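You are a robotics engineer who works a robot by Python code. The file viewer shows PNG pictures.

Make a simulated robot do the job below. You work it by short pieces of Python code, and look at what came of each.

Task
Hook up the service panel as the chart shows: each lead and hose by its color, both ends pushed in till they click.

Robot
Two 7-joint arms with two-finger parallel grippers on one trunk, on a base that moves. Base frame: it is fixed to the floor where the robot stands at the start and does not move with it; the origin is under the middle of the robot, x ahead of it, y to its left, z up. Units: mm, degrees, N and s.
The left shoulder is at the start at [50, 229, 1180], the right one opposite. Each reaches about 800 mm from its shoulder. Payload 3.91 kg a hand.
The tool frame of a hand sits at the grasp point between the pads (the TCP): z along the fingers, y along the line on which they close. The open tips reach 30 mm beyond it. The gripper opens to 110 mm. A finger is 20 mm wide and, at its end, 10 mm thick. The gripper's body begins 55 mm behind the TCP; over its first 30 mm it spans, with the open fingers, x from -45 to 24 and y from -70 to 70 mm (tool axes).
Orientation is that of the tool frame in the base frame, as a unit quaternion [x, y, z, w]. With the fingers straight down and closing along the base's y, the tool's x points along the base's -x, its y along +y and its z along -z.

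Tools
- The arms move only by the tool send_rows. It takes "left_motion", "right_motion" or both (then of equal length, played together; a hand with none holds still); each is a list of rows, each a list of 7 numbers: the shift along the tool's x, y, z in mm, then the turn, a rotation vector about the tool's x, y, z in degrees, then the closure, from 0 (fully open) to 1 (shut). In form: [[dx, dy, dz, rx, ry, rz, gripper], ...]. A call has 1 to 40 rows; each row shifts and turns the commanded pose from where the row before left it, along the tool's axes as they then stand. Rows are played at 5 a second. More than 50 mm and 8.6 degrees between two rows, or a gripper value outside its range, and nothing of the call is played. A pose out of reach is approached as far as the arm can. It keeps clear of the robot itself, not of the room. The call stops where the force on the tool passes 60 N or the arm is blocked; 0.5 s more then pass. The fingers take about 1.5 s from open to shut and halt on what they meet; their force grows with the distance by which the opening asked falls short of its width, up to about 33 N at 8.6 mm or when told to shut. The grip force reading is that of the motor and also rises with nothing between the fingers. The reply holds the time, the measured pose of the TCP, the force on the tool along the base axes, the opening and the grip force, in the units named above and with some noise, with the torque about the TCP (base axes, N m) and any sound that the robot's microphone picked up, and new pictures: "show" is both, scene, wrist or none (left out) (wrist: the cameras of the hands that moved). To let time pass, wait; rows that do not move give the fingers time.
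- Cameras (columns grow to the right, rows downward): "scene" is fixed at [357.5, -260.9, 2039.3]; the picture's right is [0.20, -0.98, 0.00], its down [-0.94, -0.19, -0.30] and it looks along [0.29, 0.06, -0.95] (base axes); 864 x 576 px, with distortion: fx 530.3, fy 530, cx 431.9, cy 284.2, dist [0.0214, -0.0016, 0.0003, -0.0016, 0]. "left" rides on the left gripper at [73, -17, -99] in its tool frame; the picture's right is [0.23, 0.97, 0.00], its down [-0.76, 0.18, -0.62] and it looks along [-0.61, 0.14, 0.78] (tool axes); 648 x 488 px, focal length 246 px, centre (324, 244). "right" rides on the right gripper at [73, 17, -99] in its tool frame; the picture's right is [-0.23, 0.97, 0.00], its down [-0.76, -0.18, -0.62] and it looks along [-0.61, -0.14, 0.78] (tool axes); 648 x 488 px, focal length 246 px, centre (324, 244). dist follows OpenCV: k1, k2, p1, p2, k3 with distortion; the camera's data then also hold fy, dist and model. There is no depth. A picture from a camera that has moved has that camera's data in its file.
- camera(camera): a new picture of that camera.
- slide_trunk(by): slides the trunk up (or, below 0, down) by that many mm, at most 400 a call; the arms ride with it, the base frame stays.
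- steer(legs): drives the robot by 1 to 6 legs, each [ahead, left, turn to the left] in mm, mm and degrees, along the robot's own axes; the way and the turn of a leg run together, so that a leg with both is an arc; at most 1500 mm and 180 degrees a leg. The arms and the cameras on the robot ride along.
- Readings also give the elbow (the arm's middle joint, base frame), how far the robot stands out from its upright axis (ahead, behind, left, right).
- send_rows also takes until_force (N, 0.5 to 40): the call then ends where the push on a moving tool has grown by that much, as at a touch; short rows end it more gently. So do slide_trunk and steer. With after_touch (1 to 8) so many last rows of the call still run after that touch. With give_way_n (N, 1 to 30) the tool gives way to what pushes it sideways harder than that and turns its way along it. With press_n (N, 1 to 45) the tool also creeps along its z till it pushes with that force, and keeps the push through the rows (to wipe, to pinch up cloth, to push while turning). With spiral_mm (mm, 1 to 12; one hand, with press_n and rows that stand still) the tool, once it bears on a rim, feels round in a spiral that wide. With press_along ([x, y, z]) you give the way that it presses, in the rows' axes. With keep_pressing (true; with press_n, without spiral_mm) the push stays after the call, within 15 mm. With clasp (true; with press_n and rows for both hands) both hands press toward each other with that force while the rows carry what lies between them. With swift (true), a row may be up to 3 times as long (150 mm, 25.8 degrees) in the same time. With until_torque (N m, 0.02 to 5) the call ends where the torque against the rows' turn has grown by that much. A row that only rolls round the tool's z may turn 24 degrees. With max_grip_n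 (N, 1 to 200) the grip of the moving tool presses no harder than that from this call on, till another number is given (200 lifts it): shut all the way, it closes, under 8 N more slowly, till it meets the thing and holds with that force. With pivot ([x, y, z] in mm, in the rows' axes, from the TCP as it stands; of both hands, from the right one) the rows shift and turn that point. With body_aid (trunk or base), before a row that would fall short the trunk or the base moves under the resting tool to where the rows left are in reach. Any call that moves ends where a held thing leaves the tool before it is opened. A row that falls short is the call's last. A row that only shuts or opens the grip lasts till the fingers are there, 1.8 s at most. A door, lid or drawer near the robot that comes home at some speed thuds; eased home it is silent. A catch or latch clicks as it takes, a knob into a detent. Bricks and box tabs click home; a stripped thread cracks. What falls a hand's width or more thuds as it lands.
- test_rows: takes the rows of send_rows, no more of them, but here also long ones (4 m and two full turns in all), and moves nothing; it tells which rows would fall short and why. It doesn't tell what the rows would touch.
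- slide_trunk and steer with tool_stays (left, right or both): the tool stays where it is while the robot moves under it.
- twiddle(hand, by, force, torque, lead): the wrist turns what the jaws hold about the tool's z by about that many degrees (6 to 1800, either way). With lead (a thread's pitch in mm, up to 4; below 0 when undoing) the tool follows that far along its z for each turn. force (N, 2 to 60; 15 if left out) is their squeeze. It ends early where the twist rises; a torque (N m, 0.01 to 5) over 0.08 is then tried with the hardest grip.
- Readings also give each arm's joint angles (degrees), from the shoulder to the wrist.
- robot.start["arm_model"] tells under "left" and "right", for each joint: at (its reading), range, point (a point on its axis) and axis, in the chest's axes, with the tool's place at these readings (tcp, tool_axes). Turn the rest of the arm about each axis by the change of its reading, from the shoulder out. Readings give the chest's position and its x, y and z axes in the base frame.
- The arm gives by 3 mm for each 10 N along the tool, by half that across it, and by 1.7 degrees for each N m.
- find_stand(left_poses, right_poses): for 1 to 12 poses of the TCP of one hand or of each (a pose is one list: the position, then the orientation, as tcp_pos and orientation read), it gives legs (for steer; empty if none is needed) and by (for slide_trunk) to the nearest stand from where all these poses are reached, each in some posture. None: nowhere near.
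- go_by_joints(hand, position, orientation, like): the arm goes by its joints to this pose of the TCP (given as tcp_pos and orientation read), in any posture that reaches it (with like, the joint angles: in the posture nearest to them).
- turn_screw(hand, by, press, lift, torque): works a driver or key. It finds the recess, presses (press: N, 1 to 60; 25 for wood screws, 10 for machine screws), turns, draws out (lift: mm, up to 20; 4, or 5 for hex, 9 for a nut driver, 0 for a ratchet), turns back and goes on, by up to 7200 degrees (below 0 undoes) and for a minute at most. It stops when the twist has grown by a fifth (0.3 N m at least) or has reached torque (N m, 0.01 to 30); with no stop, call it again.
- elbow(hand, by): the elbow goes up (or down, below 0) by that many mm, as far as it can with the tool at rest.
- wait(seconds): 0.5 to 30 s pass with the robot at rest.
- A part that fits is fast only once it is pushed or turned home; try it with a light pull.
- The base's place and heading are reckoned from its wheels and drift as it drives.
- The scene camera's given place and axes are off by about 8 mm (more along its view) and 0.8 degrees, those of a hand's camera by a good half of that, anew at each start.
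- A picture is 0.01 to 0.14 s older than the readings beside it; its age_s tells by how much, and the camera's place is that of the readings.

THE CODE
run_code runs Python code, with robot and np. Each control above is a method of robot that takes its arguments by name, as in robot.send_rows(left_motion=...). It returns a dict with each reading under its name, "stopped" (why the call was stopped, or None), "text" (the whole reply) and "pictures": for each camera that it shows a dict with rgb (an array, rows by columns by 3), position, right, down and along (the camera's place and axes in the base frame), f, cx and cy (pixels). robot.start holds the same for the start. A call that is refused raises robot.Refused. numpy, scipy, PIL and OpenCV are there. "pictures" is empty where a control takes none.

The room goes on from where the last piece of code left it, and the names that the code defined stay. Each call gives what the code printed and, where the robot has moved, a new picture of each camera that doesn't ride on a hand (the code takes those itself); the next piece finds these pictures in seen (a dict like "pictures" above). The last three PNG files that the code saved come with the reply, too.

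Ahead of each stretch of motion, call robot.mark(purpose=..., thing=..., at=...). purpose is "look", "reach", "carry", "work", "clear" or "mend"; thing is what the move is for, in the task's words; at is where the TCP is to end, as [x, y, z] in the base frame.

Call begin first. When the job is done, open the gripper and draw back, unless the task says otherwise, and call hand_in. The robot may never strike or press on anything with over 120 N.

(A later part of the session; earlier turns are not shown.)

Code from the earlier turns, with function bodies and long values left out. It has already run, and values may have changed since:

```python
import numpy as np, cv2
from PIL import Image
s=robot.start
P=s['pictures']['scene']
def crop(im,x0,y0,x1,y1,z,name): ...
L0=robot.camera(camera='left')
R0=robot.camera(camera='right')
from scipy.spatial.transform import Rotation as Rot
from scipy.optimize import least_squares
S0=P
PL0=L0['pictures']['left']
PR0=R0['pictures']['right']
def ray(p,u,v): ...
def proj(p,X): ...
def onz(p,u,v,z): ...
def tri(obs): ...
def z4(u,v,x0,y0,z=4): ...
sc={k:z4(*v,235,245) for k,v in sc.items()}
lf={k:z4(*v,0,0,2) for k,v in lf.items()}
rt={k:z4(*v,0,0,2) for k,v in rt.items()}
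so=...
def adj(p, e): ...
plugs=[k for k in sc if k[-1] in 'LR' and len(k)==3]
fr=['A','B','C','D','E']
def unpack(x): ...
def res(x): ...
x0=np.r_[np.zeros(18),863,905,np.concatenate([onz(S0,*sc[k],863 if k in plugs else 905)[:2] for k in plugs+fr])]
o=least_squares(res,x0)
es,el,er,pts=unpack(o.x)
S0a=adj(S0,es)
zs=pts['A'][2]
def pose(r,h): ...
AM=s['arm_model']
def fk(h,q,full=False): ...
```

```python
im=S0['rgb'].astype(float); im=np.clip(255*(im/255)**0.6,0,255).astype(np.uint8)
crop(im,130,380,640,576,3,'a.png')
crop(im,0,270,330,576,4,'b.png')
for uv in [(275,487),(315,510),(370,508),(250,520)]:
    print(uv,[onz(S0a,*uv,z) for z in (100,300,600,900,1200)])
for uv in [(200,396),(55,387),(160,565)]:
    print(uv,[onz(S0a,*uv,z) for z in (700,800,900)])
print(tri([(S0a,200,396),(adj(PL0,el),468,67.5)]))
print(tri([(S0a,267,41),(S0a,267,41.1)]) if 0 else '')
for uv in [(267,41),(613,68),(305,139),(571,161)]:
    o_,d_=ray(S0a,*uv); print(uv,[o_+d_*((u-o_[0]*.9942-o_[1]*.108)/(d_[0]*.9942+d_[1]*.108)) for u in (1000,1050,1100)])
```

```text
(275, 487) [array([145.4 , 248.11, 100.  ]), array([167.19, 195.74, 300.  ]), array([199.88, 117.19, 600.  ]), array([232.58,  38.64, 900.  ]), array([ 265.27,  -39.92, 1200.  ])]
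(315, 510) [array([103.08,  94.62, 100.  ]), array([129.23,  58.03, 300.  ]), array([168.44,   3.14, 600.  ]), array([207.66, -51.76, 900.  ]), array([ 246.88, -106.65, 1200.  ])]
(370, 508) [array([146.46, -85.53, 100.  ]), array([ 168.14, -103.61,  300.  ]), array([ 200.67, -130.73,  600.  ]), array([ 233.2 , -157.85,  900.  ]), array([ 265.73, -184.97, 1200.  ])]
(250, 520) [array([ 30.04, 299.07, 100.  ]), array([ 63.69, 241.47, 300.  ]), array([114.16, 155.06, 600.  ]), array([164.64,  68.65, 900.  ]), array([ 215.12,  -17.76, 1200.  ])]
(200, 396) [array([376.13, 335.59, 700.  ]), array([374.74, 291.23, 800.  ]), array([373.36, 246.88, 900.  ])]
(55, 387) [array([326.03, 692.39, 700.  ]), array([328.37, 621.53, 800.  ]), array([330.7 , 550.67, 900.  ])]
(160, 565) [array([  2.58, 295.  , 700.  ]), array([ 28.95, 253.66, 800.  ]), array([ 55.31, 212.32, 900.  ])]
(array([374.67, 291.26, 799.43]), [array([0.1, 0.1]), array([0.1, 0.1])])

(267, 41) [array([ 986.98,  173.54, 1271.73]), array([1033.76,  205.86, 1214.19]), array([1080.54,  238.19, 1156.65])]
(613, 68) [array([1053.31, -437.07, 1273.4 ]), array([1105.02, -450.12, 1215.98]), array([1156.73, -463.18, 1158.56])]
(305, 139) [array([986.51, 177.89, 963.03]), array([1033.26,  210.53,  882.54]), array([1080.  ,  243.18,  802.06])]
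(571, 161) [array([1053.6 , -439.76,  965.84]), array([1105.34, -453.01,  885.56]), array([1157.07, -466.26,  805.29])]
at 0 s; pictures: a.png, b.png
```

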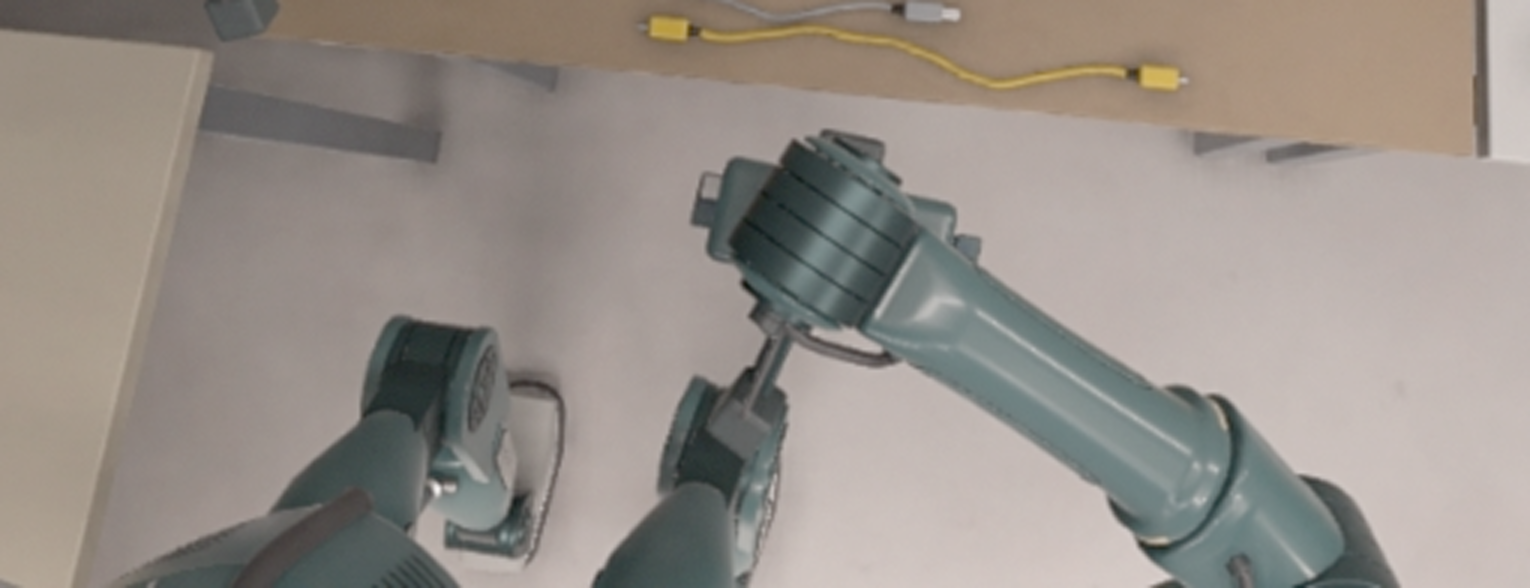

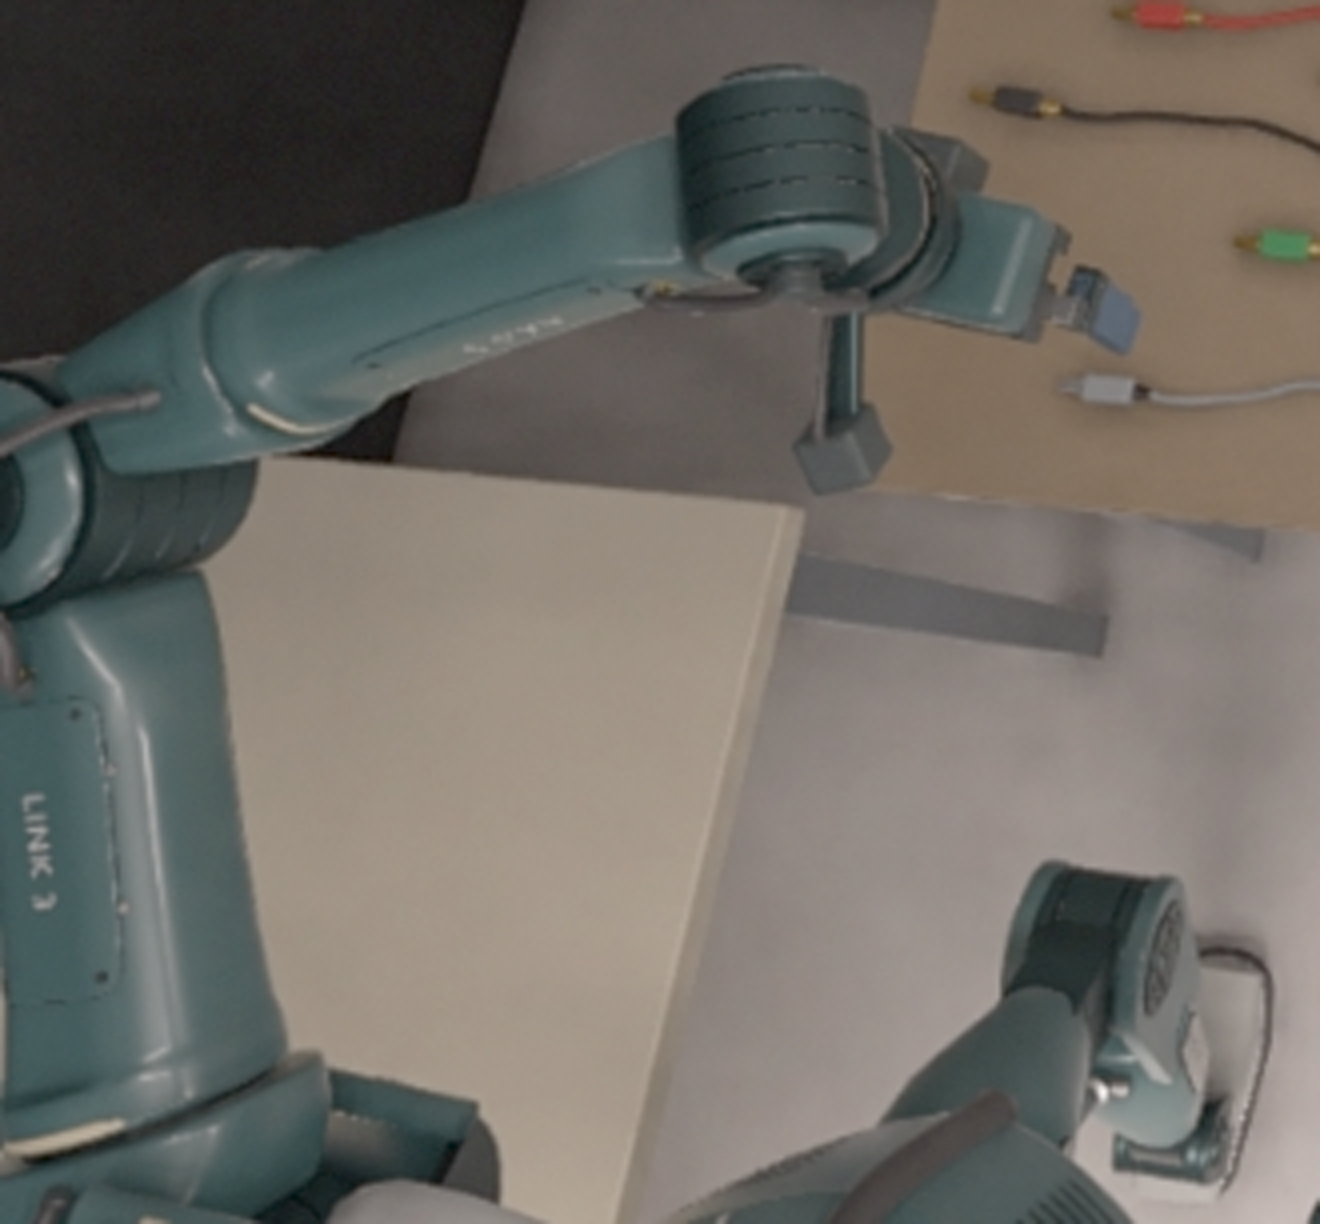

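```python
import time
TH=np.radians(6.2)
U=np.array([np.cos(TH),np.sin(TH),0]); V=np.array([-np.sin(TH),np.cos(TH),0]); Zv=np.array([0,0,1.])
RP=np.stack([U,V,Zv],1)
def uv(p): return RP.T@np.asarray(p,float)
def xy(p): return RP@np.asarray(p,float)
def Rgrasp(phi,al):
    # phi: heading of the plug's tip (deg, from +u), al: tilt; camera on the tip side (panel axes)
    t=np.array([np.cos(np.radians(phi)),np.sin(np.radians(phi)),0]); a=np.radians(al)
    z=np.sin(a)*t-np.cos(a)*Zv; x=np.cos(a)*t+np.sin(a)*Zv
    return np.stack([x,np.cross(z,x),z],1)
def Rins(psi,al): return Rgrasp(psi,al-90)   # psi: heading of the side where the hand is (180 = robot's side)
RNG=np.array(AM['left']['range'])
def ik_all(h,T,Ro,sw=np.arange(-20,131,5)):
    # chest frame; returns list of (swivel,q,elbow)
    sg=1 if h=='left' else -1
    M=np.diag([1,sg,1.]); T=M@T; Ro=M@Ro@M
    S=np.array([50,229,0.]); W=T-190*Ro[:,2]; d=W-S; D=np.linalg.norm(d)
    l1=np.hypot(310,20); l2=np.hypot(300,20)
    if D>609.9 or D<abs(l1-l2)+1: return []
    inner=np.arccos((l1*l1+l2*l2-D*D)/(2*l1*l2))
    q4=np.pi-inner+np.arctan2(20,310)+np.arctan2(20,300)
    Ry=lambda a:Rot.from_rotvec([0,-a,0]).as_matrix()
    e0=np.array([20,0,-310.]); w0=e0+Ry(q4)@np.array([-20,0,-300.])
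    def fr_(w,e):
        a=w/np.linalg.norm(w); b=e-a*(e@a); b/=np.linalg.norm(b); return np.stack([a,b,np.cross(a,b)],1)
    F0=fr_(w0,e0); out=[]
    a=d/D; dn=-Zv-a*(-Zv@a); dn/=np.linalg.norm(dn); ou=np.cross(a,dn)
    for s_ in sw:
        e=np.cos(np.radians(s_))*dn+np.sin(np.radians(s_))*ou
        R3=fr_(d,e)@F0.T
        a1,a2,a3=Rot.from_matrix(R3).as_euler('YXZ',degrees=True)
        Rw=(R3@Ry(q4)).T@Ro@np.diag([-1,1,-1.])
        b1,b2,b3=Rot.from_matrix(Rw).as_euler('ZYZ',degrees=True)
        wr=lambda a:(a+180)%360-180
        for s3 in ((-a1,a2,a3),(wr(-a1+180),wr(180-a2),wr(a3+180))):
          for w in ((b1,-b2,b3),(wr(b1+180),b2,wr(b3+180))):
            q=np.array([*s3,np.degrees(q4),*w])
            mg=np.min(np.minimum(q-RNG[:,0],RNG[:,1]-q))
            if mg>0: out.append((s_,q,M@(S+R3@e0),mg))
    return out
import warnings; warnings.filterwarnings('ignore')
for h in('left','right'):
    T,Ro=fk(h,AM[h]['at'])
    for s_,q,e,mg in ik_all(h,T,Ro,[60,100,110,115]): print(h,s_,q,e,np.linalg.norm(fk(h,q)[0]-T))
def summ(h,c,Ro,base):
    T=np.array(c,float)-Ro@[-5,0,22]-base
    sol=ik_all(h,T,Ro); o=''
    for fam in(-1,1):
        ss=[x for x in sol if np.sign(x[1][5])==fam and x[3]>4]
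        if ss:
            b=max(ss,key=lambda x:x[3]); o+=f' | fam{fam} sw {min(x[0] for x in ss)}..{max(x[0] for x in ss)} best {b[0]} {np.round(b[1]).astype(int)}'
    return o
base=np.array([230,-240,1179.])
for h,ks in(('left',['y3L','y2L','g2L','g1L','y1L','y3R','g1R','y1R']),('right',['rdR','blR','bkR','grR','rdL','grL'])):
    for k in ks: print(h,k,uv(pts[k]),summ(h,uv(pts[k]),Rgrasp(90 if k[-1]=='L' else -90,50),base))
for h,vs in(('left',[135,-23,-182]),('right',[-321,-616])):
    for v_ in vs:
        for u_ in(826,930): print(h,u_,v_,summ(h,[u_,v_,920],Rins(180,50),base))
```

```text
left 100 [113.98  25.89 -93.98  86.53 111.18 -97.79  61.35] [313.35 346.4  115.61] 0.04646286809461656
left 100 [ 113.98   25.89  -93.98   86.53  -68.82   97.79 -118.65] [313.35 346.4  115.61] 0.026197247112213235
left 110 [ 121.34   24.8  -104.53   86.53  118.14  -91.47   58.44] [299.89 341.46 146.31] 0.04631073961265073
left 110 [ 121.34   24.8  -104.53   86.53  -61.86   91.47 -121.56] [299.89 341.46 146.31] 0.03230099867949207
left 115 [ 124.88   23.81 -109.68   86.53  121.73  -88.45   56.7 ] [292.76 336.91 161.01] 0.046798090845422184
left 115 [ 124.88   23.81 -109.68   86.53  -58.27   88.45 -123.3 ] [292.76 336.91 161.01] 0.03507714534783094
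right 100 [ 136.51   55.61 -107.53  117.17  122.38  -97.83   59.77] [ 185.71 -474.04  134.31] 0.08634582723071905
right 100 [ 136.51   55.61 -107.53  117.17  -57.62   97.83 -120.23] [ 185.71 -474.04  134.31] 0.04496706878488428
right 100 [-43.49 124.39  72.47 117.17 122.38 -97.83  59.77] [ 185.71 -474.04  134.31] 0.10139001834049023
right 100 [ -43.49  124.39   72.47  117.17  -57.62   97.83 -120.23] [ 185.71 -474.04  134.31] 0.07464442702655952
right 110 [ 149.37   51.98 -123.36  117.17  127.02  -90.71   54.84] [ 163.46 -462.92  170.03] 0.08024608523764055
right 110 [ 149.37   51.98 -123.36  117.17  -52.98   90.71 -125.16] [ 163.46 -462.92  170.03] 0.033389181520393336
right 110 [-30.63 128.02  56.64 117.17 127.02 -90.71  54.84] [ 163.46 -462.92  170.03] 0.09935930159316417
right 110 [ -30.63  128.02   56.64  117.17  -52.98   90.71 -125.16] [ 163.46 -462.92  170.03] 0.06956661277586956
right 115 [ 154.69   49.46 -130.19  117.17  129.57  -87.31   52.15] [ 152.78 -454.65  187.13] 0.07745617544858643
right 115 [ 154.69   49.46 -130.19  117.17  -50.43   87.31 -127.85] [ 152.78 -454.65  187.13] 0.02869638859300388
right 115 [-25.31 130.54  49.81 117.17 129.57 -87.31  52.15] [ 152.78 -454.65  187.13] 0.09809663570927482
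right 115 [ -25.31  130.54   49.81  117.17  -50.43   87.31 -127.85] [ 152.78 -454.65  187.13] 0.066297091415302
left y3L [ 740.68 -127.99  867.53]  | fam-1 sw 110..130 best 125 [  88  -10 -129   53   89 -102  -29] | fam1 sw 110..130 best 125 [  88  -10 -129   53  -91  102  151]
left y2L [ 602.87 -286.98  867.53] 
left g2L [ 521.47 -123.35  867.53]  | fam-1 sw 110..130 best 120 [  95   -5 -128  105  101 -100   17] | fam1 sw 110..130 best 115 [  92   -3 -125  105  -82  104 -163]
left g1L [478.52  66.95 867.53]  | fam-1 sw -20..120 best 115 [  93   33 -136  134   73 -106   17] | fam1 sw -20..120 best 115 [  93   33 -136  134 -107  106 -163]
left y1L [ 446.37 -108.46  867.53]  | fam-1 sw 100..130 best 115 [  93   -7 -127  118  102  -97   32] | fam1 sw 100..130 best 115 [  93   -7 -127  118  -78   97 -148]
left y3R [ 740.43 -486.65  867.53]  | fam-1 sw 30..110 best 80 [ 70 -12 -91  42 116 -41 123] | fam1 sw 30..130 best 80 [ 70 -12 -91  42 -64  41 -57]
left g1R [ 476.34 -292.47  867.53]  | fam-1 sw -20..125 best -15 [-15  -6 -25 131  34 -97 122] | fam1 sw -20..125 best -15 [ -15   -6  -25  131 -146   97  -58]
left y1R [ 445.68 -466.16  867.53]  | fam-1 sw -20..125 best 70 [  59    1 -102  111   33  -45 -148] | fam1 sw -5..100 best 55 [  47    3  -92  111 -146   52   19]
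right rdR [ 709.66 -280.77  867.53]  | fam-1 sw 115..115 best 115 [  83  -19 -122   45   84 -110  -27] | fam1 sw 115..115 best 115 [  83  -19 -122   45  -96  110  153]
right blR [ 678.29 -409.49  867.53]  | fam-1 sw 110..130 best 125 [  95    3 -130   82   89 -100  -13] | fam1 sw 110..130 best 115 [  89    7 -122   82  -99  107  166]
right bkR [ 610.25 -208.48  867.53] 
right grR [ 568.6  -376.7   867.53]  | fam-1 sw 110..130 best 125 [  98   -2 -131  101   98  -98    8]
right rdL [698.1   77.81 867.53] 
right grL [567.66 -17.03 867.53]  | fam-1 sw -5..130 best 105 [  85   -1 -117   94   58  -16 -151] | fam1 sw -5..130 best 70 [  60    5  -91   94 -120   39    0]
left 826 135  | fam-1 sw -20..130 best 60 [ 34  52 -29  95  45 -65  23] | fam1 sw 45..130 best 100 [  85   65 -102   95 -122   42 -134]
left 930 135  | fam-1 sw -20..130 best 70 [ 63  44 -59  64  56 -53  18] | fam1 sw 60..130 best 115 [  95   44 -120   64  -94   30 -150]
left 826 -23  | fam-1 sw -20..130 best 70 [ 55  44 -62 101  35 -71  53] | fam1 sw 40..130 best 105 [  93   46 -112  101 -134   53 -103]
left 930 -23  | fam-1 sw -20..130 best 90 [ 79  34 -90  71  53 -52  51] | fam1 sw 35..130 best 100 [  86   33 -102   71 -122   47 -125]
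left 826 -182  | fam-1 sw -10..130 best 95 [  84   22 -100   92   43  -69   83] | fam1 sw 55..130 best 110 [  95   19 -115   92 -130   61  -88]
left 930 -182  | fam-1 sw -10..130 best 85 [ 78  12 -89  61  46 -60  61] | fam1 sw 50..130 best 95 [  83   11  -98   61 -128   56 -115]
right 826 -321  | fam-1 sw -10..130 best 95 [  84   26 -100   95   43  -67   82] | fam1 sw 55..130 best 110 [  95   23 -115   95 -131   59  -89]
right 930 -321  | fam-1 sw -10..130 best 85 [ 78  15 -88  63  46 -59  60] | fam1 sw 45..130 best 100 [  86   14 -103   63 -125   53 -114]
right 826 -616  | fam-1 sw -20..130 best 60 [ 34  52 -29  95  45 -65  23] | fam1 sw 45..130 best 100 [  85   65 -102   95 -122   42 -134]
right 930 -616  | fam-1 sw -20..130 best 70 [ 63  44 -59  63  56 -53  18] | fam1 sw 60..130 best 115 [  95   44 -120   63  -94   30 -151]
at 0 s; pictures: none, as the robot has not moved
```

```python
def best(h,c,Ro,base):
    T=np.array(c,float)-Ro@[-5,0,22]-base
    ss=[x for x in ik_all(h,T,Ro,np.arange(0,131,10)) if x[1][5]<0]
    if not ss: return 'none'
    b=max(ss,key=lambda x:x[3]); return f'{b[3]:.0f}@{b[0]}({min(x[0] for x in ss)})'
SV={'DOOR':(930,135),'FEED':(930,56),'STOP':(930,-23),'TURN':(930,-103),'LAMP':(930,-182),'A':(826,135),'B':(826,56),'C':(826,-23),'D':(826,-103),'E':(826,-182),
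'SHIELD':(930,-321),'COLD':(930,-419),'PURGE':(930,-518),'WARM':(930,-616),'W':(826,-321),'X':(826,-419),'Y':(826,-518),'Z':(826,-616)}
plan=[('g1',-90,-90,('FEED',180),('C',180)),('g2',-255,-255,('TURN',180),('E',180)),('y3',-255,-255,('D',165),('LAMP',210)),('bl',-255,-255,('W',160),('COLD',190)),('gr',-255,-255,('SHIELD',150),('X',190)),
('y1',-255,-40,('DOOR',175),('B',200)),('bk',-40,-480,('PURGE',160),('Z',190)),('y2',-480,-50,('A',170),('STOP',215)),('rd',-50,-480,('Y',160),('WARM',200))]
for b_,cz,al in((200,1179,45),(215,1270,45),(215,1270,50)):
    print(b_,cz,al)
    for k,v1,v2,l,r in plan:
        B1=np.array([b_,v1,cz]);B2=np.array([b_,v2,cz])
        print('  ',k,best('left',uv(pts[k+'L']),Rgrasp(90,al),B1),best('right',uv(pts[k+'R']),Rgrasp(-90,al),B1),'|',best('left',[*SV[l[0]],920],Rins(l[1],al),B2),best('right',[*SV[r[0]],920],Rins(r[1],al),B2))
def rows_to(p0,R0,p1,R1,g):
    return [[*(R0.T@(p1-p0)),*Rot.from_matrix(R0.T@R1).as_rotvec(degrees=True),g]]
p0,R0_=pose(s,'left')
def cpose(c,Ro,base): return np.array(c,float)-Ro@[-5,0,22]-base+[0,0,1179],Ro
p1,R1=cpose(uv(pts['g1L']),Rgrasp(90,45),np.array([200,-90,1179]))
p2,R2=cpose(uv(pts['y3L']),Rgrasp(90,45),np.array([200,-255,1179]))
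print(robot.test_rows(left_motion=rows_to(p0,R0_,p1,R1,.7)+rows_to(p1,R1,p2,R2,.7)))
```

```text
200 1179 45
   g1 18@120(100) 15@120(100) | 44@90(0) 22@80(10)
   g2 18@120(100) 16@120(100) | 45@90(0) 21@80(10)
   y3 15@120(80) 19@120(0) | 50@60(0) 14@90(0)
   bl 17@120(100) 15@120(100) | 31@80(0) 50@90(0)
   gr 17@120(100) 16@120(100) | 16@90(0) 49@60(0)
   y1 18@120(100) 14@120(100) | 50@90(0) 26@80(0)
   bk 16@120(100) 16@120(100) | 21@90(0) 50@70(0)
   y2 17@120(100) 16@120(100) | 49@60(0) 25@90(0)
   rd 15@120(100) 18@120(90) | 36@80(0) 48@90(0)
215 1270 45
   g1 15@110(90) 14@110(90) | 42@90(0) 20@70(0)
   g2 17@110(90) 16@110(90) | 43@90(0) 19@70(0)
   y3 15@100(0) 21@110(0) | 55@60(0) none
   bl 18@120(0) 18@120(0) | 30@80(0) 47@90(0)
   gr 16@110(90) 16@110(90) | none 54@60(0)
   y1 13@110(90) 11@100(90) | 47@90(0) 24@80(0)
   bk 16@120(90) 16@110(90) | 17@80(0) 55@70(0)
   y2 16@110(90) 16@110(90) | 54@50(0) 21@80(0)
   rd 17@120(0) 19@120(0) | 35@80(0) 46@90(0)
215 1270 50
   g1 15@110(100) 13@110(100) | 40@90(0) 20@80(0)
   g2 13@110(100) 12@110(100) | 41@90(0) 18@80(0)
   y3 10@80(0) 20@120(0) | 56@70(0) none
   bl 17@120(0) 17@120(0) | 28@80(0) 45@90(0)
   gr 12@120(100) 13@120(100) | none 56@70(0)
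   y1 13@110(90) 11@110(90) | 46@90(0) 23@80(0)
   bk 16@120(90) 15@120(100) | 12@80(0) 57@80(0)
   y2 14@120(100) 14@120(100) | 55@60(0) 15@80(0)
   rd 14@120(0) 19@120(0) | 33@80(0) 43@90(0)
{'stopped': None, 'text': 'left hand would fall short: row 2 (row 2: joint 7 at its end (1 is at the shoulder); short by 199.0 mm and 0.0 degrees; another posture of the arm reaches the last pose; with body_aid the robot looks for a place from which the rows are in reach)', 'left hand would fall short': 'row 2 (row 2: joint 7 at its end (1 is at the shoulder); short by 199.0 mm and 0.0 degrees; another posture of the arm reaches the last pose; with body_aid the robot looks for a place from which the rows are in reach)', 'pictures': {}}
at 0 s; pictures: scene
```

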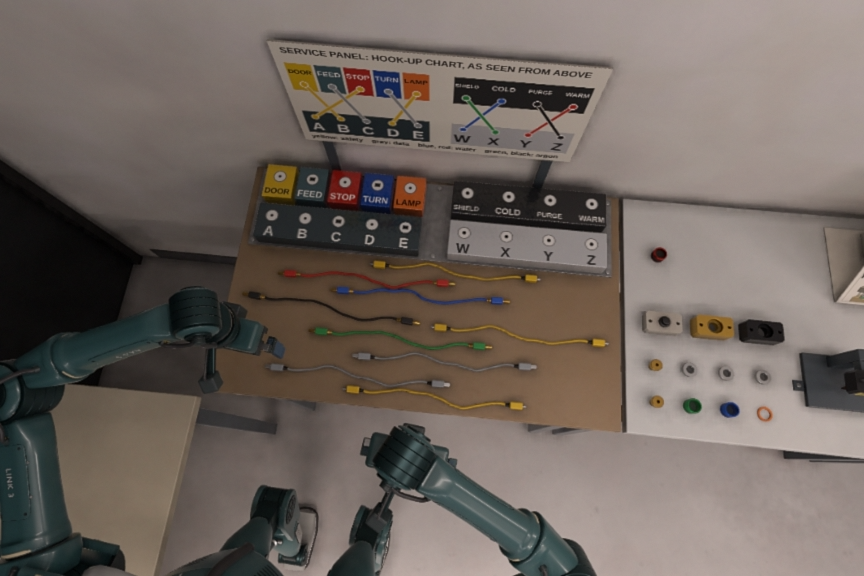

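```python
for h in('left','right'):
    A=[]
    for i in range(8):
        r=robot.camera(camera=h); p=r['pictures'][h]
        Rc=np.stack([p['right'],p['down'],p['along']],1)
        A.append(np.r_[p['position'],Rot.from_matrix(Rc).as_rotvec(degrees=True)])
    A=np.array(A); print(h,A.mean(0),A.std(0)); print(A[:3])
print(robot.find_stand(left_poses=[[*xy(uv(pts['g1L'])+[0,0,100]),*Rot.from_matrix(RP@Rgrasp(90,45)).as_quat()]]))
print([m for m in dir(robot) if not m.startswith('_')])
```

```text
left [ 400.5    79.1  1252.2    93.61  118.1    41.32] [0. 0. 0. 0. 0. 0.]
[[ 400.5    79.1  1252.2    93.61  118.1    41.32]
 [ 400.5    79.1  1252.2    93.61  118.1    41.32]
 [ 400.5    79.1  1252.2    93.61  118.1    41.32]]
right [ 274.6  -208.8  1273.2   114.9    91.07   31.8 ] [0. 0. 0. 0. 0. 0.]
[[ 274.6  -208.8  1273.2   114.9    91.07   31.8 ]
 [ 274.6  -208.8  1273.2   114.9    91.07   31.8 ]
 [ 274.6  -208.8  1273.2   114.9    91.07   31.8 ]]
{'stopped': None, 'text': 'legs: [[0.0, -75.0, 0.0]]\nby: 0.0', 'legs': [[0.0, -75.0, 0.0]], 'by': 0.0, 'pictures': {}}
['Refused', 'start']
at 0 s; pictures: scene
```

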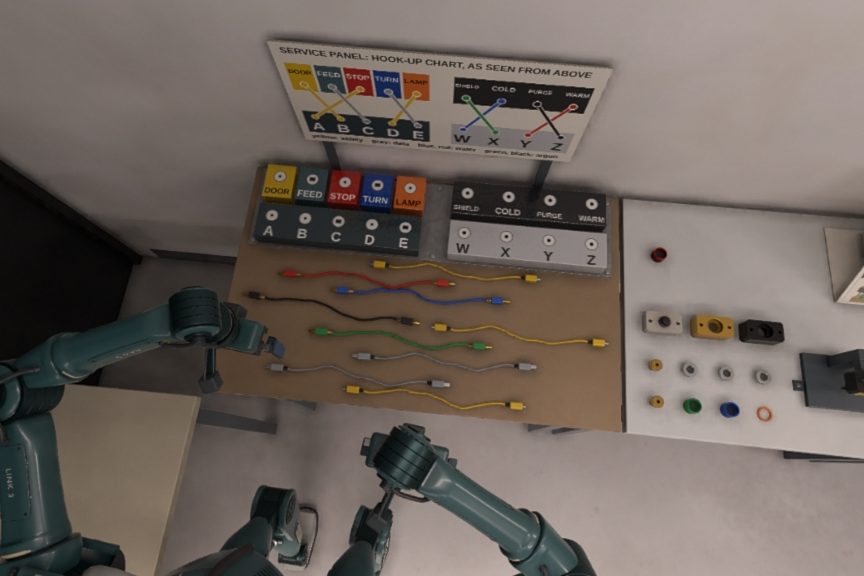

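```python
LOG=[]; ST={}
def upd(r):
    ST.update({k:v for k,v in r.items() if k not in('pictures',)}); LOG.append({k:v for k,v in r.items() if k!='pictures'}); return r
upd(s)
def drive(u_,v_):
    x,y,hd=ST['robot x, y, heading']; tg=xy([u_,v_,0])[:2]; dh=6.2-hd
    if abs(dh)<1: dh=0
    a=np.radians(hd+dh/2); d=np.array([[np.cos(a),np.sin(a)],[-np.sin(a),np.cos(a)]])@(tg-[x,y])
    r=upd(robot.steer(legs=[[float(d[0]),float(d[1]),float(dh)]])); return r
robot.mark(purpose='reach',thing='grey lead',at=[float(a) for a in pts['g1L']])
r=drive(200,-100); print(r['text'])
L1=robot.camera(camera='left')['pictures']['left']; R1_=robot.camera(camera='right')['pictures']['right']
Image.fromarray(np.hstack([L1['rgb'],R1_['rgb']])).save('a.png')
ST1=dict(ST)
```

```text
t: 2.0
left_tcp_pos: [664.8, 70.3, 1153.2]
left_orientation: [-0.055, 0.998, 0.0, 0.0]
left_ft_force: [-0.8, 0.3, -0.3]
left_ft_torque: [-0.02, 0.02, -0.05]
left_width: 110.0
left_gripper_force: 0.0
left_joint angles: [105.4, 25.6, -81.8, 86.5, -76.5, 105.4, -116.2]
left_elbow: [492.6, 305.4, 1260.3]
right_tcp_pos: [578.0, -262.3, 1175.6]
right_orientation: [-0.055, 0.998, 0.0, 0.0]
right_ft_force: [0.0, -0.6, -0.2]
right_ft_torque: [0.0, 0.02, 0.0]
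right_width: 109.8
right_gripper_force: 0.0
right_joint angles: [102.9, 54.7, -67.3, 117.2, -66.3, 115.2, -110.7]
right_elbow: [493.5, -517.5, 1233.0]
trunk travel left (down, up): [-400.0, 103.0]
robot x, y, heading: [205.6, -72.2, 6.1]
stands out: [518.0, 295.0, 410.0, 539.0]
chest position: [206.3, -75.3, 1179.5]
chest axes: [[0.9939, 0.1099, -0.0004], [-0.1099, 0.9939, 0.0001], [0.0004, 0.0, 1.0]]
at 2 s; pictures: scene, a.png
```

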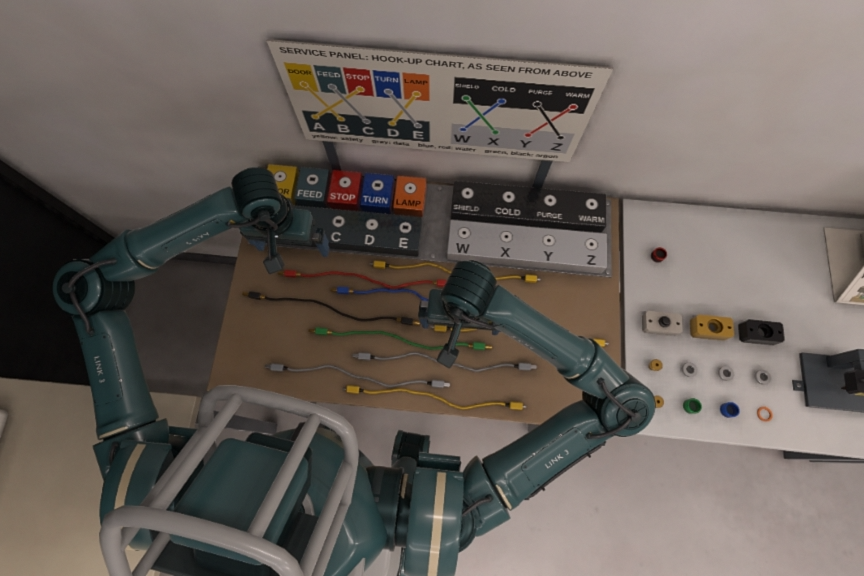

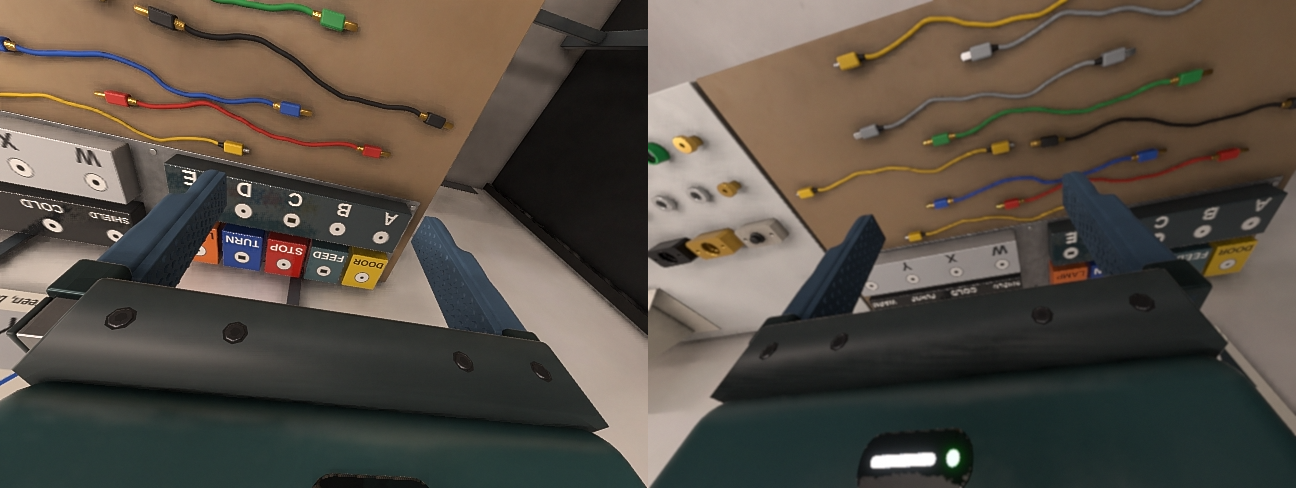

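```python
crop(L1['rgb'],0,120,430,300,3.5,'a.png')
crop(R1_['rgb'],200,190,648,310,3.5,'b.png')
def toolpose(p,h):
    # TCP pose from the camera's given pose and its nominal mount
    Rc=np.stack([p['right'],p['down'],p['along']],1); U_,_,Vt=np.linalg.svd(Rc); Rc=U_@Vt
    Ro=Rc@RC[h].T; return np.array(p['position'])-Ro@PC[h],Ro
PC={'left':np.array([73,-17,-99.]),'right':np.array([73,17,-99.])}; RC={}
for h in PC:
    a=-PC[h]/np.linalg.norm(PC[h]); print(h,a)
for h,p,st in(('left',PL0,s),('left',L1,ST1),('right',PR0,s),('right',R1_,ST1)):
    t,Rm=pose(st,h); print(h,Rm.T@(p['position']-t),np.round(Rm.T@p['right'],4).tolist(),np.round(Rm.T@p['down'],4).tolist(),np.round(Rm.T@p['along'],4).tolist())
```

```text
left [-0.59  0.14  0.8 ]
right [-0.59 -0.14  0.8 ]
left [ 71.63 -15.96 -98.9 ] [0.2261, 0.9741, 0.0009] [-0.7611, 0.1771, -0.624] [-0.608, 0.1405, 0.7814]
left [ 73.06 -17.48 -99.5 ] [0.2277, 0.9737, -0.0002] [-0.7622, 0.1781, -0.6224] [-0.606, 0.1419, 0.7827]
right [ 73.5   18.2  -97.75] [-0.2285, 0.9735, 0.0008] [-0.7629, -0.1786, -0.6213] [-0.6047, -0.1425, 0.7836]
right [ 72.68  17.79 -98.3 ] [-0.226, 0.9741, 0.0001] [-0.7617, -0.1767, -0.6233] [-0.6072, -0.1409, 0.782]
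at 2 s; pictures: a.png, b.png
```

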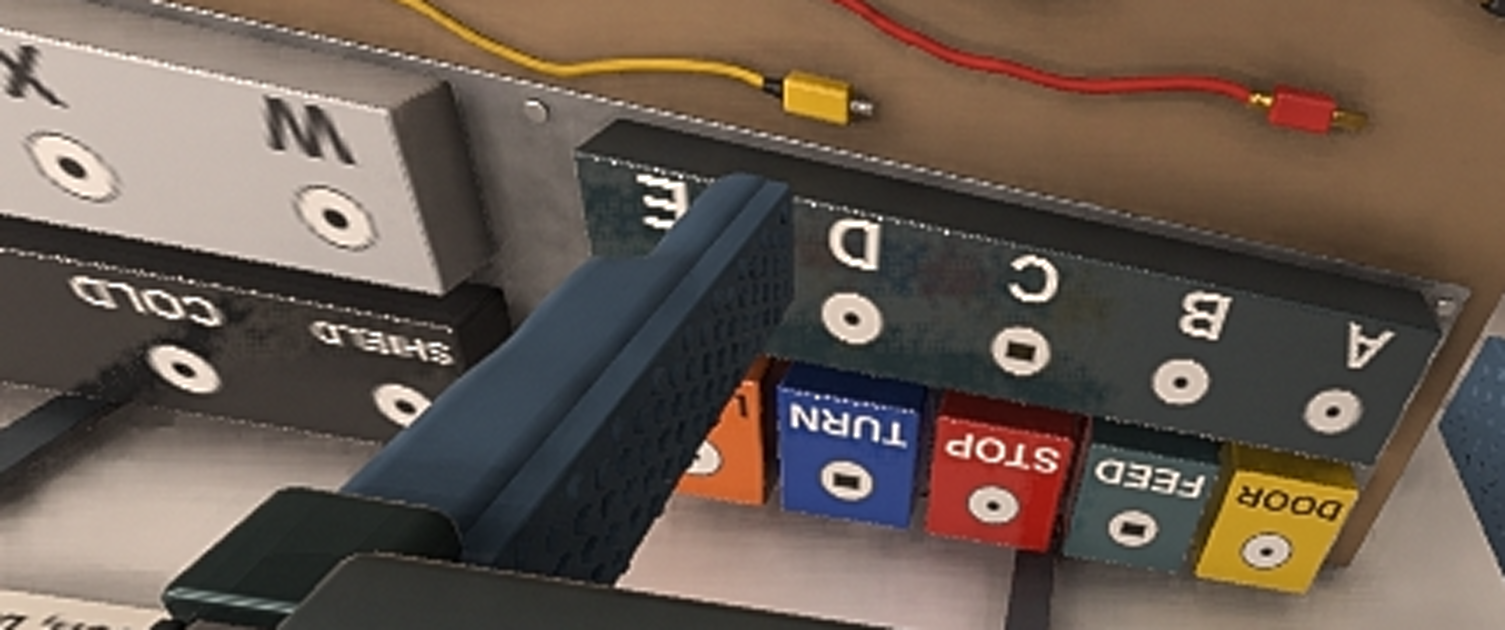

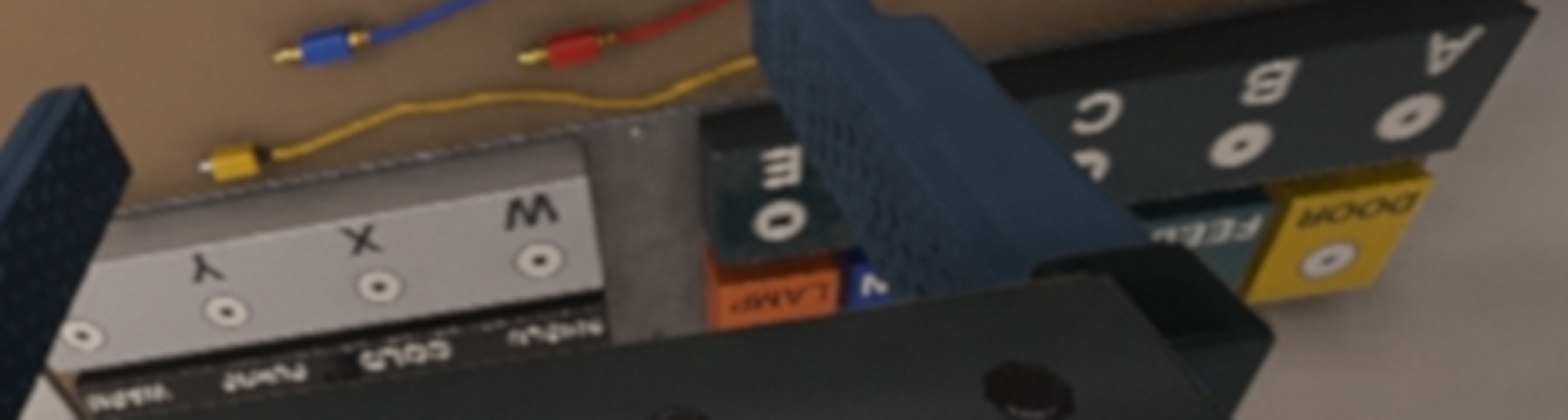

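```python
def orth(M):
    U_,_,Vt=np.linalg.svd(M); return U_@Vt
RC['left']=orth(np.array([[0.2273,0.9738,0],[-0.7617,0.1778,-0.6230],[-0.6067,0.1416,0.7822]]).T)
RC['right']=orth(np.array([[-0.2273,0.9738,0],[-0.7617,-0.1778,-0.6230],[-0.6067,-0.1416,0.7822]]).T)
def topanel(p):
    q=dict(p)
    for k in('position','right','down','along'): q[k]=uv(p[k])
    return q
def hole(im,u,v,rad=3,win=8):
    z=6; x0=int(round(u))-win; y0=int(round(v))-win
    if x0<0 or y0<0: return (u,v)
    g=im[y0:y0+2*win+1,x0:x0+2*win+1].astype(np.float32).mean(2)
    G=cv2.resize(g,None,fx=z,fy=z,interpolation=cv2.INTER_CUBIC)
    yy,xx=np.mgrid[:G.shape[0],:G.shape[1]]; X=x0+(xx+.5)/z-.5; Y=y0+(yy+.5)/z-.5
    near=np.hypot(X-u,Y-v)<rad
    i=np.argmin(np.where(near,G,999)); lo=G.flat[i]; hi=np.percentile(G[np.hypot(X-u,Y-v)<win],90)
    n,lab=cv2.connectedComponents((G<lo+.45*(hi-lo)).astype(np.uint8)); m=lab==lab.flat[i]
    c=(X[m].mean(),Y[m].mean())
    return c if np.hypot(c[0]-u,c[1]-v)<rad else (u,v)
SOCK=list(SV)
VIEWS=[]
def addview(cam,p,stand,obs,sig=0.5):
    VIEWS.append(dict(cam=cam,p=topanel(p),stand=stand,obs={k:(np.array(v[:2],float),v[2] if len(v)>2 else sig) for k,v in obs.items()}))
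def ref(p,d): return {k:((*hole(p['rgb'],*v,rad=2.5,win=6),0.25) if k in SOCK else (*v,0.6)) for k,v in d.items()}
addview('scene',S0,-1,ref(S0,sc)); addview('left',PL0,0,ref(PL0,lf)); addview('right',PR0,0,ref(PR0,rt))
d={k:z4(*v,0,120,3.5) for k,v in {'X':(71,168),'W':(335,217),'COLD':(184,369),'SHIELD':(406,406),'D':(852,318),'C':(1020,351),'B':(1180,382),'A':(1333,411),'TURN':(846,481),'STOP':(993,505),'FEED':(1133,528),'DOOR':(1266,551),'y3L':(816,97),'rdL':(1303,111)}.items()}
d.update({'grL':(334,20),'bkR':(160,18),'bkL':(435,121),'blL':(290,109),'rdR':(116,99)})
addview('left',L1,1,ref(L1,d))
d={k:z4(*v,200,190,3.5) for k,v in {'Z':(80,335),'Y':(227,311),'X':(379,286),'W':(539,259),'E':(779,220),'B':(1240,146),'A':(1410,118),'DOOR':(1328,259),'blR':(326,46),'rdR':(572,48),'y3R':(233,162)}.items()}
d.update({k:(v[0]-648,v[1]) for k,v in {'y1R':(849,61),'g1R':(981,51),'g2R':(870,131),'g2L':(1114,57),'grL':(1190,77),'grR':(937,140),'y2L':(1001,149),'y2R':(805,192),'bkR':(1049,140),'blL':(1150,155),'rdL':(1227,154)}.items()})
addview('right',R1_,1,ref(R1_,d))
FING={'left':[((10,-55,30),z4(378,68,100,150,3)),((-10,-55,30),z4(381,163,100,150,3)),((10,55,30),z4(976,199,100,150,3)),((-10,55,30),z4(933,273,100,150,3))],
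'right':[((10,-55,30),z4(374,194,100,150,3)),((-10,-55,30),z4(412,264,100,150,3)),((10,55,30),z4(946,73,100,150,3)),((-10,55,30),z4(946,166,100,150,3))]}
def nomcam(h): return dict(position=PC[h],right=RC[h][:,0],down=RC[h][:,1],along=RC[h][:,2],f=245.8,cx=324.,cy=244.)
def drift(p,d):
    Rz=Rot.from_rotvec([0,0,np.radians(d[2])]).as_matrix(); c=np.array([700,-240,0.]); q=dict(p)
    q['position']=Rz@(p['position']-c)+c+[d[0],d[1],0]
    for k in('right','down','along'): q[k]=Rz@p[k]
    return q
def grid(g):
    # g: u0,v0,ang,pitchL,vW,pitchR,back,zf,zb,zfR,zbR,backR
    a=np.radians(g[2]); eu=np.array([np.cos(a),np.sin(a),0]); ev=np.array([-np.sin(a),np.cos(a),0]); o=np.array([g[0],g[1],0]); G={}
    for i,(f,b) in enumerate(zip('ABCDE',['DOOR','FEED','STOP','TURN','LAMP'])):
        G[f]=o-ev*g[3]*i+Zv*g[7]; G[b]=o-ev*g[3]*i+eu*g[6]+Zv*g[8]
    for i,(f,b) in enumerate(zip('WXYZ',['SHIELD','COLD','PURGE','WARM'])):
        G[f]=o-ev*(g[4]+g[5]*i)+Zv*g[9]; G[b]=o-ev*(g[4]+g[5]*i)+eu*g[11]+Zv*g[10]
    return G
CAL=dict(scene=np.zeros(6),left=np.zeros(6),right=np.zeros(6),g=np.array([826,135,0,79.3,456,98.5,104,904,904,904,904,104.]),dr={},P={k:uv(pts[k]) for k in plugs},ve={},fg=np.zeros(3),cc=np.zeros(2))
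def BA(verbose=True):
    stands=sorted({v['stand'] for v in VIEWS if v['stand']>=0}); nv=len(VIEWS)
    x0=np.r_[CAL['scene'],CAL['left'],CAL['right'],CAL['g'],CAL['fg'],CAL['cc'],np.concatenate([CAL['dr'].get(k,np.zeros(3)) for k in stands]),np.concatenate([CAL['P'][k] for k in plugs]),np.concatenate([CAL['ve'].get(i,np.zeros(6)) for i in range(nv)])]
    def un(x):
        C=dict(scene=x[:6],left=x[6:12],right=x[12:18],g=x[18:30],fg=x[30:33],cc=x[33:35]); i=35
        C['dr']={k:x[i+3*j:i+3*j+3] for j,k in enumerate(stands)}; i+=3*len(stands)
        C['P']={k:x[i+3*j:i+3*j+3] for j,k in enumerate(plugs)}; i+=3*len(plugs)
        C['ve']={j:x[i+6*j:i+6*j+6] for j in range(nv)}; return C
    def rs(x,rep=False):
        C=un(x); G=grid(C['g']); G.update(C['P']); r=[]
        for j,v in enumerate(VIEWS):
            q=adj(v['p'],C[v['cam']]+C['ve'][j])
            if v['stand']>=0: q=drift(q,C['dr'][v['stand']])
            ks=list(v['obs']); e=np.atleast_2d(proj(q,np.array([G[k] for k in ks])))+C['cc']-np.array([v['obs'][k][0] for k in ks])
            r.append((e/np.array([v['obs'][k][1] for k in ks])[:,None]).ravel()); r.append(C['ve'][j]/([.4,.4,.4,.05,.05,.05] if v['stand']>=0 else .001))
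            if rep and j>=nv-rep: print(j,v['cam'],'rms %.2f'%np.sqrt((e**2).mean()),C['ve'][j],{k:np.round(a,1).tolist() for k,a in zip(ks,e) if np.abs(a).max()>1.0})
        for h in FING:
            q=adj(nomcam(h),C[h]); X=np.array([np.array(a)+np.sign(a)*C['fg'] for a,b in FING[h]])
            e=proj(q,X)+C['cc']-np.array([b for a,b in FING[h]]); r.append(e.ravel()/0.5)
            if rep: print(h,'fingers',e.ravel())
        r+= [C['fg']/[.7,.4,.7],(C['cc']+.25)/.3,C['scene']/[5,5,8,.5,.5,.5],C['left']/[2.5,2.5,3,.3,.3,.3],C['right']/[2.5,2.5,3,.3,.3,.3]]
        for k in stands: r.append(C['dr'][k]/([.01,.01,.001] if k==0 else [8,8,.6]))
        zs_=np.array([C['P'][k][2] for k in plugs]); r.append((zs_-zs_.mean())/0.8)
        return np.concatenate(r)
    o=least_squares(rs,x0,loss='soft_l1',f_scale=2.); CAL.update(un(o.x))
    if verbose:
        rs(o.x,verbose if verbose is not True else nv)
        for k in('scene','left','right','g','dr','fg','cc'): print(k,CAL[k])
        print('plug z',np.mean([CAL['P'][k][2] for k in plugs]))
t0=time.time(); BA(); print(time.time()-t0)
print({k:np.round(v,1).tolist() for k,v in CAL['P'].items()})
```

```text
0 scene rms 0.19 [-0. -0. -0.  0. -0. -0.] {}
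1 left rms 0.27 [-0.07 -0.47 -0.36  0.06 -0.03  0.04] {}
2 right rms 0.40 [ 0.29  0.56  0.11 -0.08  0.04  0.02] {}
3 left rms 0.35 [ 0.18  0.19  0.27 -0.06  0.03 -0.01] {'bkR': [1.4, -0.4]}
4 right rms 0.59 [-0.31 -0.24 -0.02  0.05 -0.04 -0.01] {'grR': [2.4, -0.5], 'y2L': [-1.1, -1.1], 'blL': [-1.9, -0.3]}
left fingers [ 0.19  0.63 -0.3   0.3  -0.   -0.6  -0.04 -0.25]
right fingers [-0.42 -0.31  0.61  0.55  0.04  0.21 -0.07 -0.77]
scene [-1.41 -3.79 -4.38  0.64 -0.18 -0.44]
left [-1.49 -2.49  8.5  -0.04 -0.19 -0.1 ]
right [ 3.06 -1.94  2.91 -0.29  0.13 -0.17]
g [830.46 136.23   0.22  79.34 456.32  99.1  103.92 897.57 897.9  897.63 897.55 104.  ]
dr {0: array([-0., -0., -0.]), 1: array([-1.04, -0.16,  0.02])}
fg [-0.69  0.38 -0.5 ]
cc [-0.34 -0.32]
plug z 861.6218612112151
7.132525205612183
{'y1L': [450.5, -108.6, 861.5], 'y1R': [451.8, -467.6, 861.3], 'g1L': [482.0, 67.1, 861.8], 'g1R': [481.0, -293.0, 861.7], 'g2L': [525.6, -122.8, 862.1], 'g2R': [538.6, -482.2, 861.4], 'grL': [571.9, -16.4, 861.3], 'grR': [574.9, -379.2, 861.4], 'y2L': [609.0, -287.1, 861.9], 'y2R': [609.0, -646.1, 861.6], 'bkL': [641.1, 151.0, 861.2], 'bkR': [615.2, -209.3, 861.8], 'blL': [673.5, -50.4, 862.2], 'blR': [684.8, -410.7, 861.5], 'rdL': [702.5, 78.6, 861.0], 'rdR': [715.6, -282.1, 862.1], 'y3L': [745.7, -128.0, 861.6], 'y3R': [747.3, -487.9, 861.7]}
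at 2 s; pictures: none, as the robot has not moved
```

```python
STAND=1
def toR(X,st=None):
    # true panel coords -> reckoned panel coords of this stand
    d=CAL['dr'].get(STAND if st is None else st); Rz=Rot.from_rotvec([0,0,np.radians(d[2])]).as_matrix(); c=np.array([700,-240,0.])
    return Rz.T@(np.asarray(X,float)-c-[d[0],d[1],0])+c
def meas(h):
    t,Rm=pose(ST,h); return uv(t),RP.T@Rm
def chest(): return uv(ST['chest position']),RP.T@orth(np.array(ST['chest axes']).T)
CT=np.array([-5,0,22.])
def tcp(c,Ro): return np.asarray(c,float)-Ro@CT
def sols(h,T,Ro,sw):
    c,Rc=chest(); return [x for x in ik_all(h,Rc.T@(T-c),Rc.T@Ro,sw) if x[1][5]<0 and x[1][1]<100]
tg={'left':(toR(CAL['P']['g1L'])+[0,0,100],Rgrasp(90,45)),'right':(toR(CAL['P']['g1R'])+[0,0,120],Rgrasp(-90,10))}
for h,(c,Ro) in tg.items():
    q0=np.array(ST[h+'_joint angles'])
    for sw,q,e,mg in sols(h,tcp(c,Ro),Ro,[80,90,100,110,120,130]):
        path=np.array([fk(h,q0+(q-q0)*a)[0] for a in np.linspace(0,1,21)])
        d=path[-1]-path[0]; d/=np.linalg.norm(d); rel=path-path[0]; dev=np.linalg.norm(rel-np.outer(rel@d,d),axis=1).max()
        print(h,sw,q,round(mg),e,'dev',round(dev),path.min(0),path.max(0))
```

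```text
left 110 [ 101.46   14.14 -113.02  123.62  101.37 -110.29   17.15] 5 [350.58 286.88  52.94] dev 272 [ 286.54 -166.09 -224.58] [471.69 151.82  39.44]
left 120 [ 109.41   10.28 -119.68  123.62  105.27 -101.59   15.01] 13 [343.9  267.23  93.08] dev 285 [ 286.54 -175.15 -223.47] [471.69 151.82  31.73]
left 130 [ 116.79    5.59 -125.67  123.62  109.42  -93.06   12.33] 20 [332.08 243.02 129.35] dev 298 [ 286.55 -183.59 -222.95] [471.69 151.82  23.73]
right 80 [  76.86   51.19  -73.28  140.53   89.34 -110.38   -1.86] 3 [ 255.05 -458.55  -41.96] dev 249 [ 275.29 -226.89 -175.12] [443.39  -5.78 141.49]
right 90 [  91.74   52.65  -88.77  140.53   92.32 -100.85   -2.01] 3 [ 253.87 -463.29    6.61] dev 252 [ 270.84 -226.89 -175.14] [431.94   0.48 128.54]
right 100 [ 106.76   51.58 -104.4   140.53   95.27  -91.33   -2.64] 3 [ 250.44 -459.83   55.18] dev 258 [ 263.13 -226.89 -175.16] [418.93   9.45 114.76]
right 110 [ 120.18   48.17 -118.42  140.53   98.35  -81.86   -3.77] 3 [ 244.84 -448.26  102.28] dev 266 [ 253.88 -226.89 -175.17] [405.28  21.45 100.67]
right 120 [ 131.13   42.94 -130.01  140.53  101.75  -72.47   -5.48] 3 [ 237.26 -428.95  146.47] dev 275 [ 243.35 -226.89 -175.18] [389.11  33.27  86.83]
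right 130 [ 139.71   36.41 -139.24  140.53  105.69  -63.21   -7.92] 3 [ 227.92 -402.48  186.41] dev 285 [ 229.98 -226.89 -175.19] [372.71  45.39  73.76]
at 2 s; pictures: none, as the robot has not moved
```

```python
def mark(purpose,thing,T): robot.mark(purpose=purpose,thing=thing,at=[float(round(a,1)) for a in xy(T)])
CMD={}
def goj(h,c,Ro,sw):
    T=tcp(c,Ro); q=sols(h,T,Ro,[sw])[0][1]
    mark('reach','grey lead',T)
    r=upd(robot.go_by_joints(hand=h,position=[float(a) for a in xy(T)],orientation=[float(a) for a in Rot.from_matrix(RP@Ro).as_quat()],like=[float(a) for a in q]))
    CMD[h]=(T,Ro); return r
try:
    r=goj('left',*tg['left'],120); print(r['text'])
except robot.Refused as e: print('refused',e)
```

```text
t: 8.0
left_tcp_pos: [476.3, 105.6, 981.3]
left_orientation: [0.616, 0.688, 0.256, -0.285]
left_ft_force: [0.0, 0.4, 0.7]
left_ft_torque: [-0.01, 0.01, 0.03]
left_width: 110.0
left_gripper_force: 0.1
left_joint angles: [108.4, 10.7, -119.0, 123.5, 104.7, -102.7, 15.3]
left_elbow: [518.9, 232.6, 1269.5]
right_tcp_pos: [578.2, -262.5, 1175.8]
right_orientation: [-0.055, 0.998, 0.0, 0.0]
right_ft_force: [1.0, -0.5, 0.6]
right_ft_torque: [0.01, 0.02, 0.01]
right_width: 109.8
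right_gripper_force: 0.0
right_joint angles: [102.9, 54.7, -67.3, 117.2, -66.3, 115.2, -110.7]
right_elbow: [493.5, -517.5, 1233.0]
trunk travel left (down, up): [-400.0, 103.0]
robot x, y, heading: [206.1, -72.4, 6.1]
stands out: [406.0, 295.0, 340.0, 539.0]
chest position: [206.4, -75.5, 1179.4]
chest axes: [[0.9939, 0.11, 0.0], [-0.11, 0.9939, 0.0], [0.0, 0.0, 1.0]]
at 8 s; pictures: scene
```

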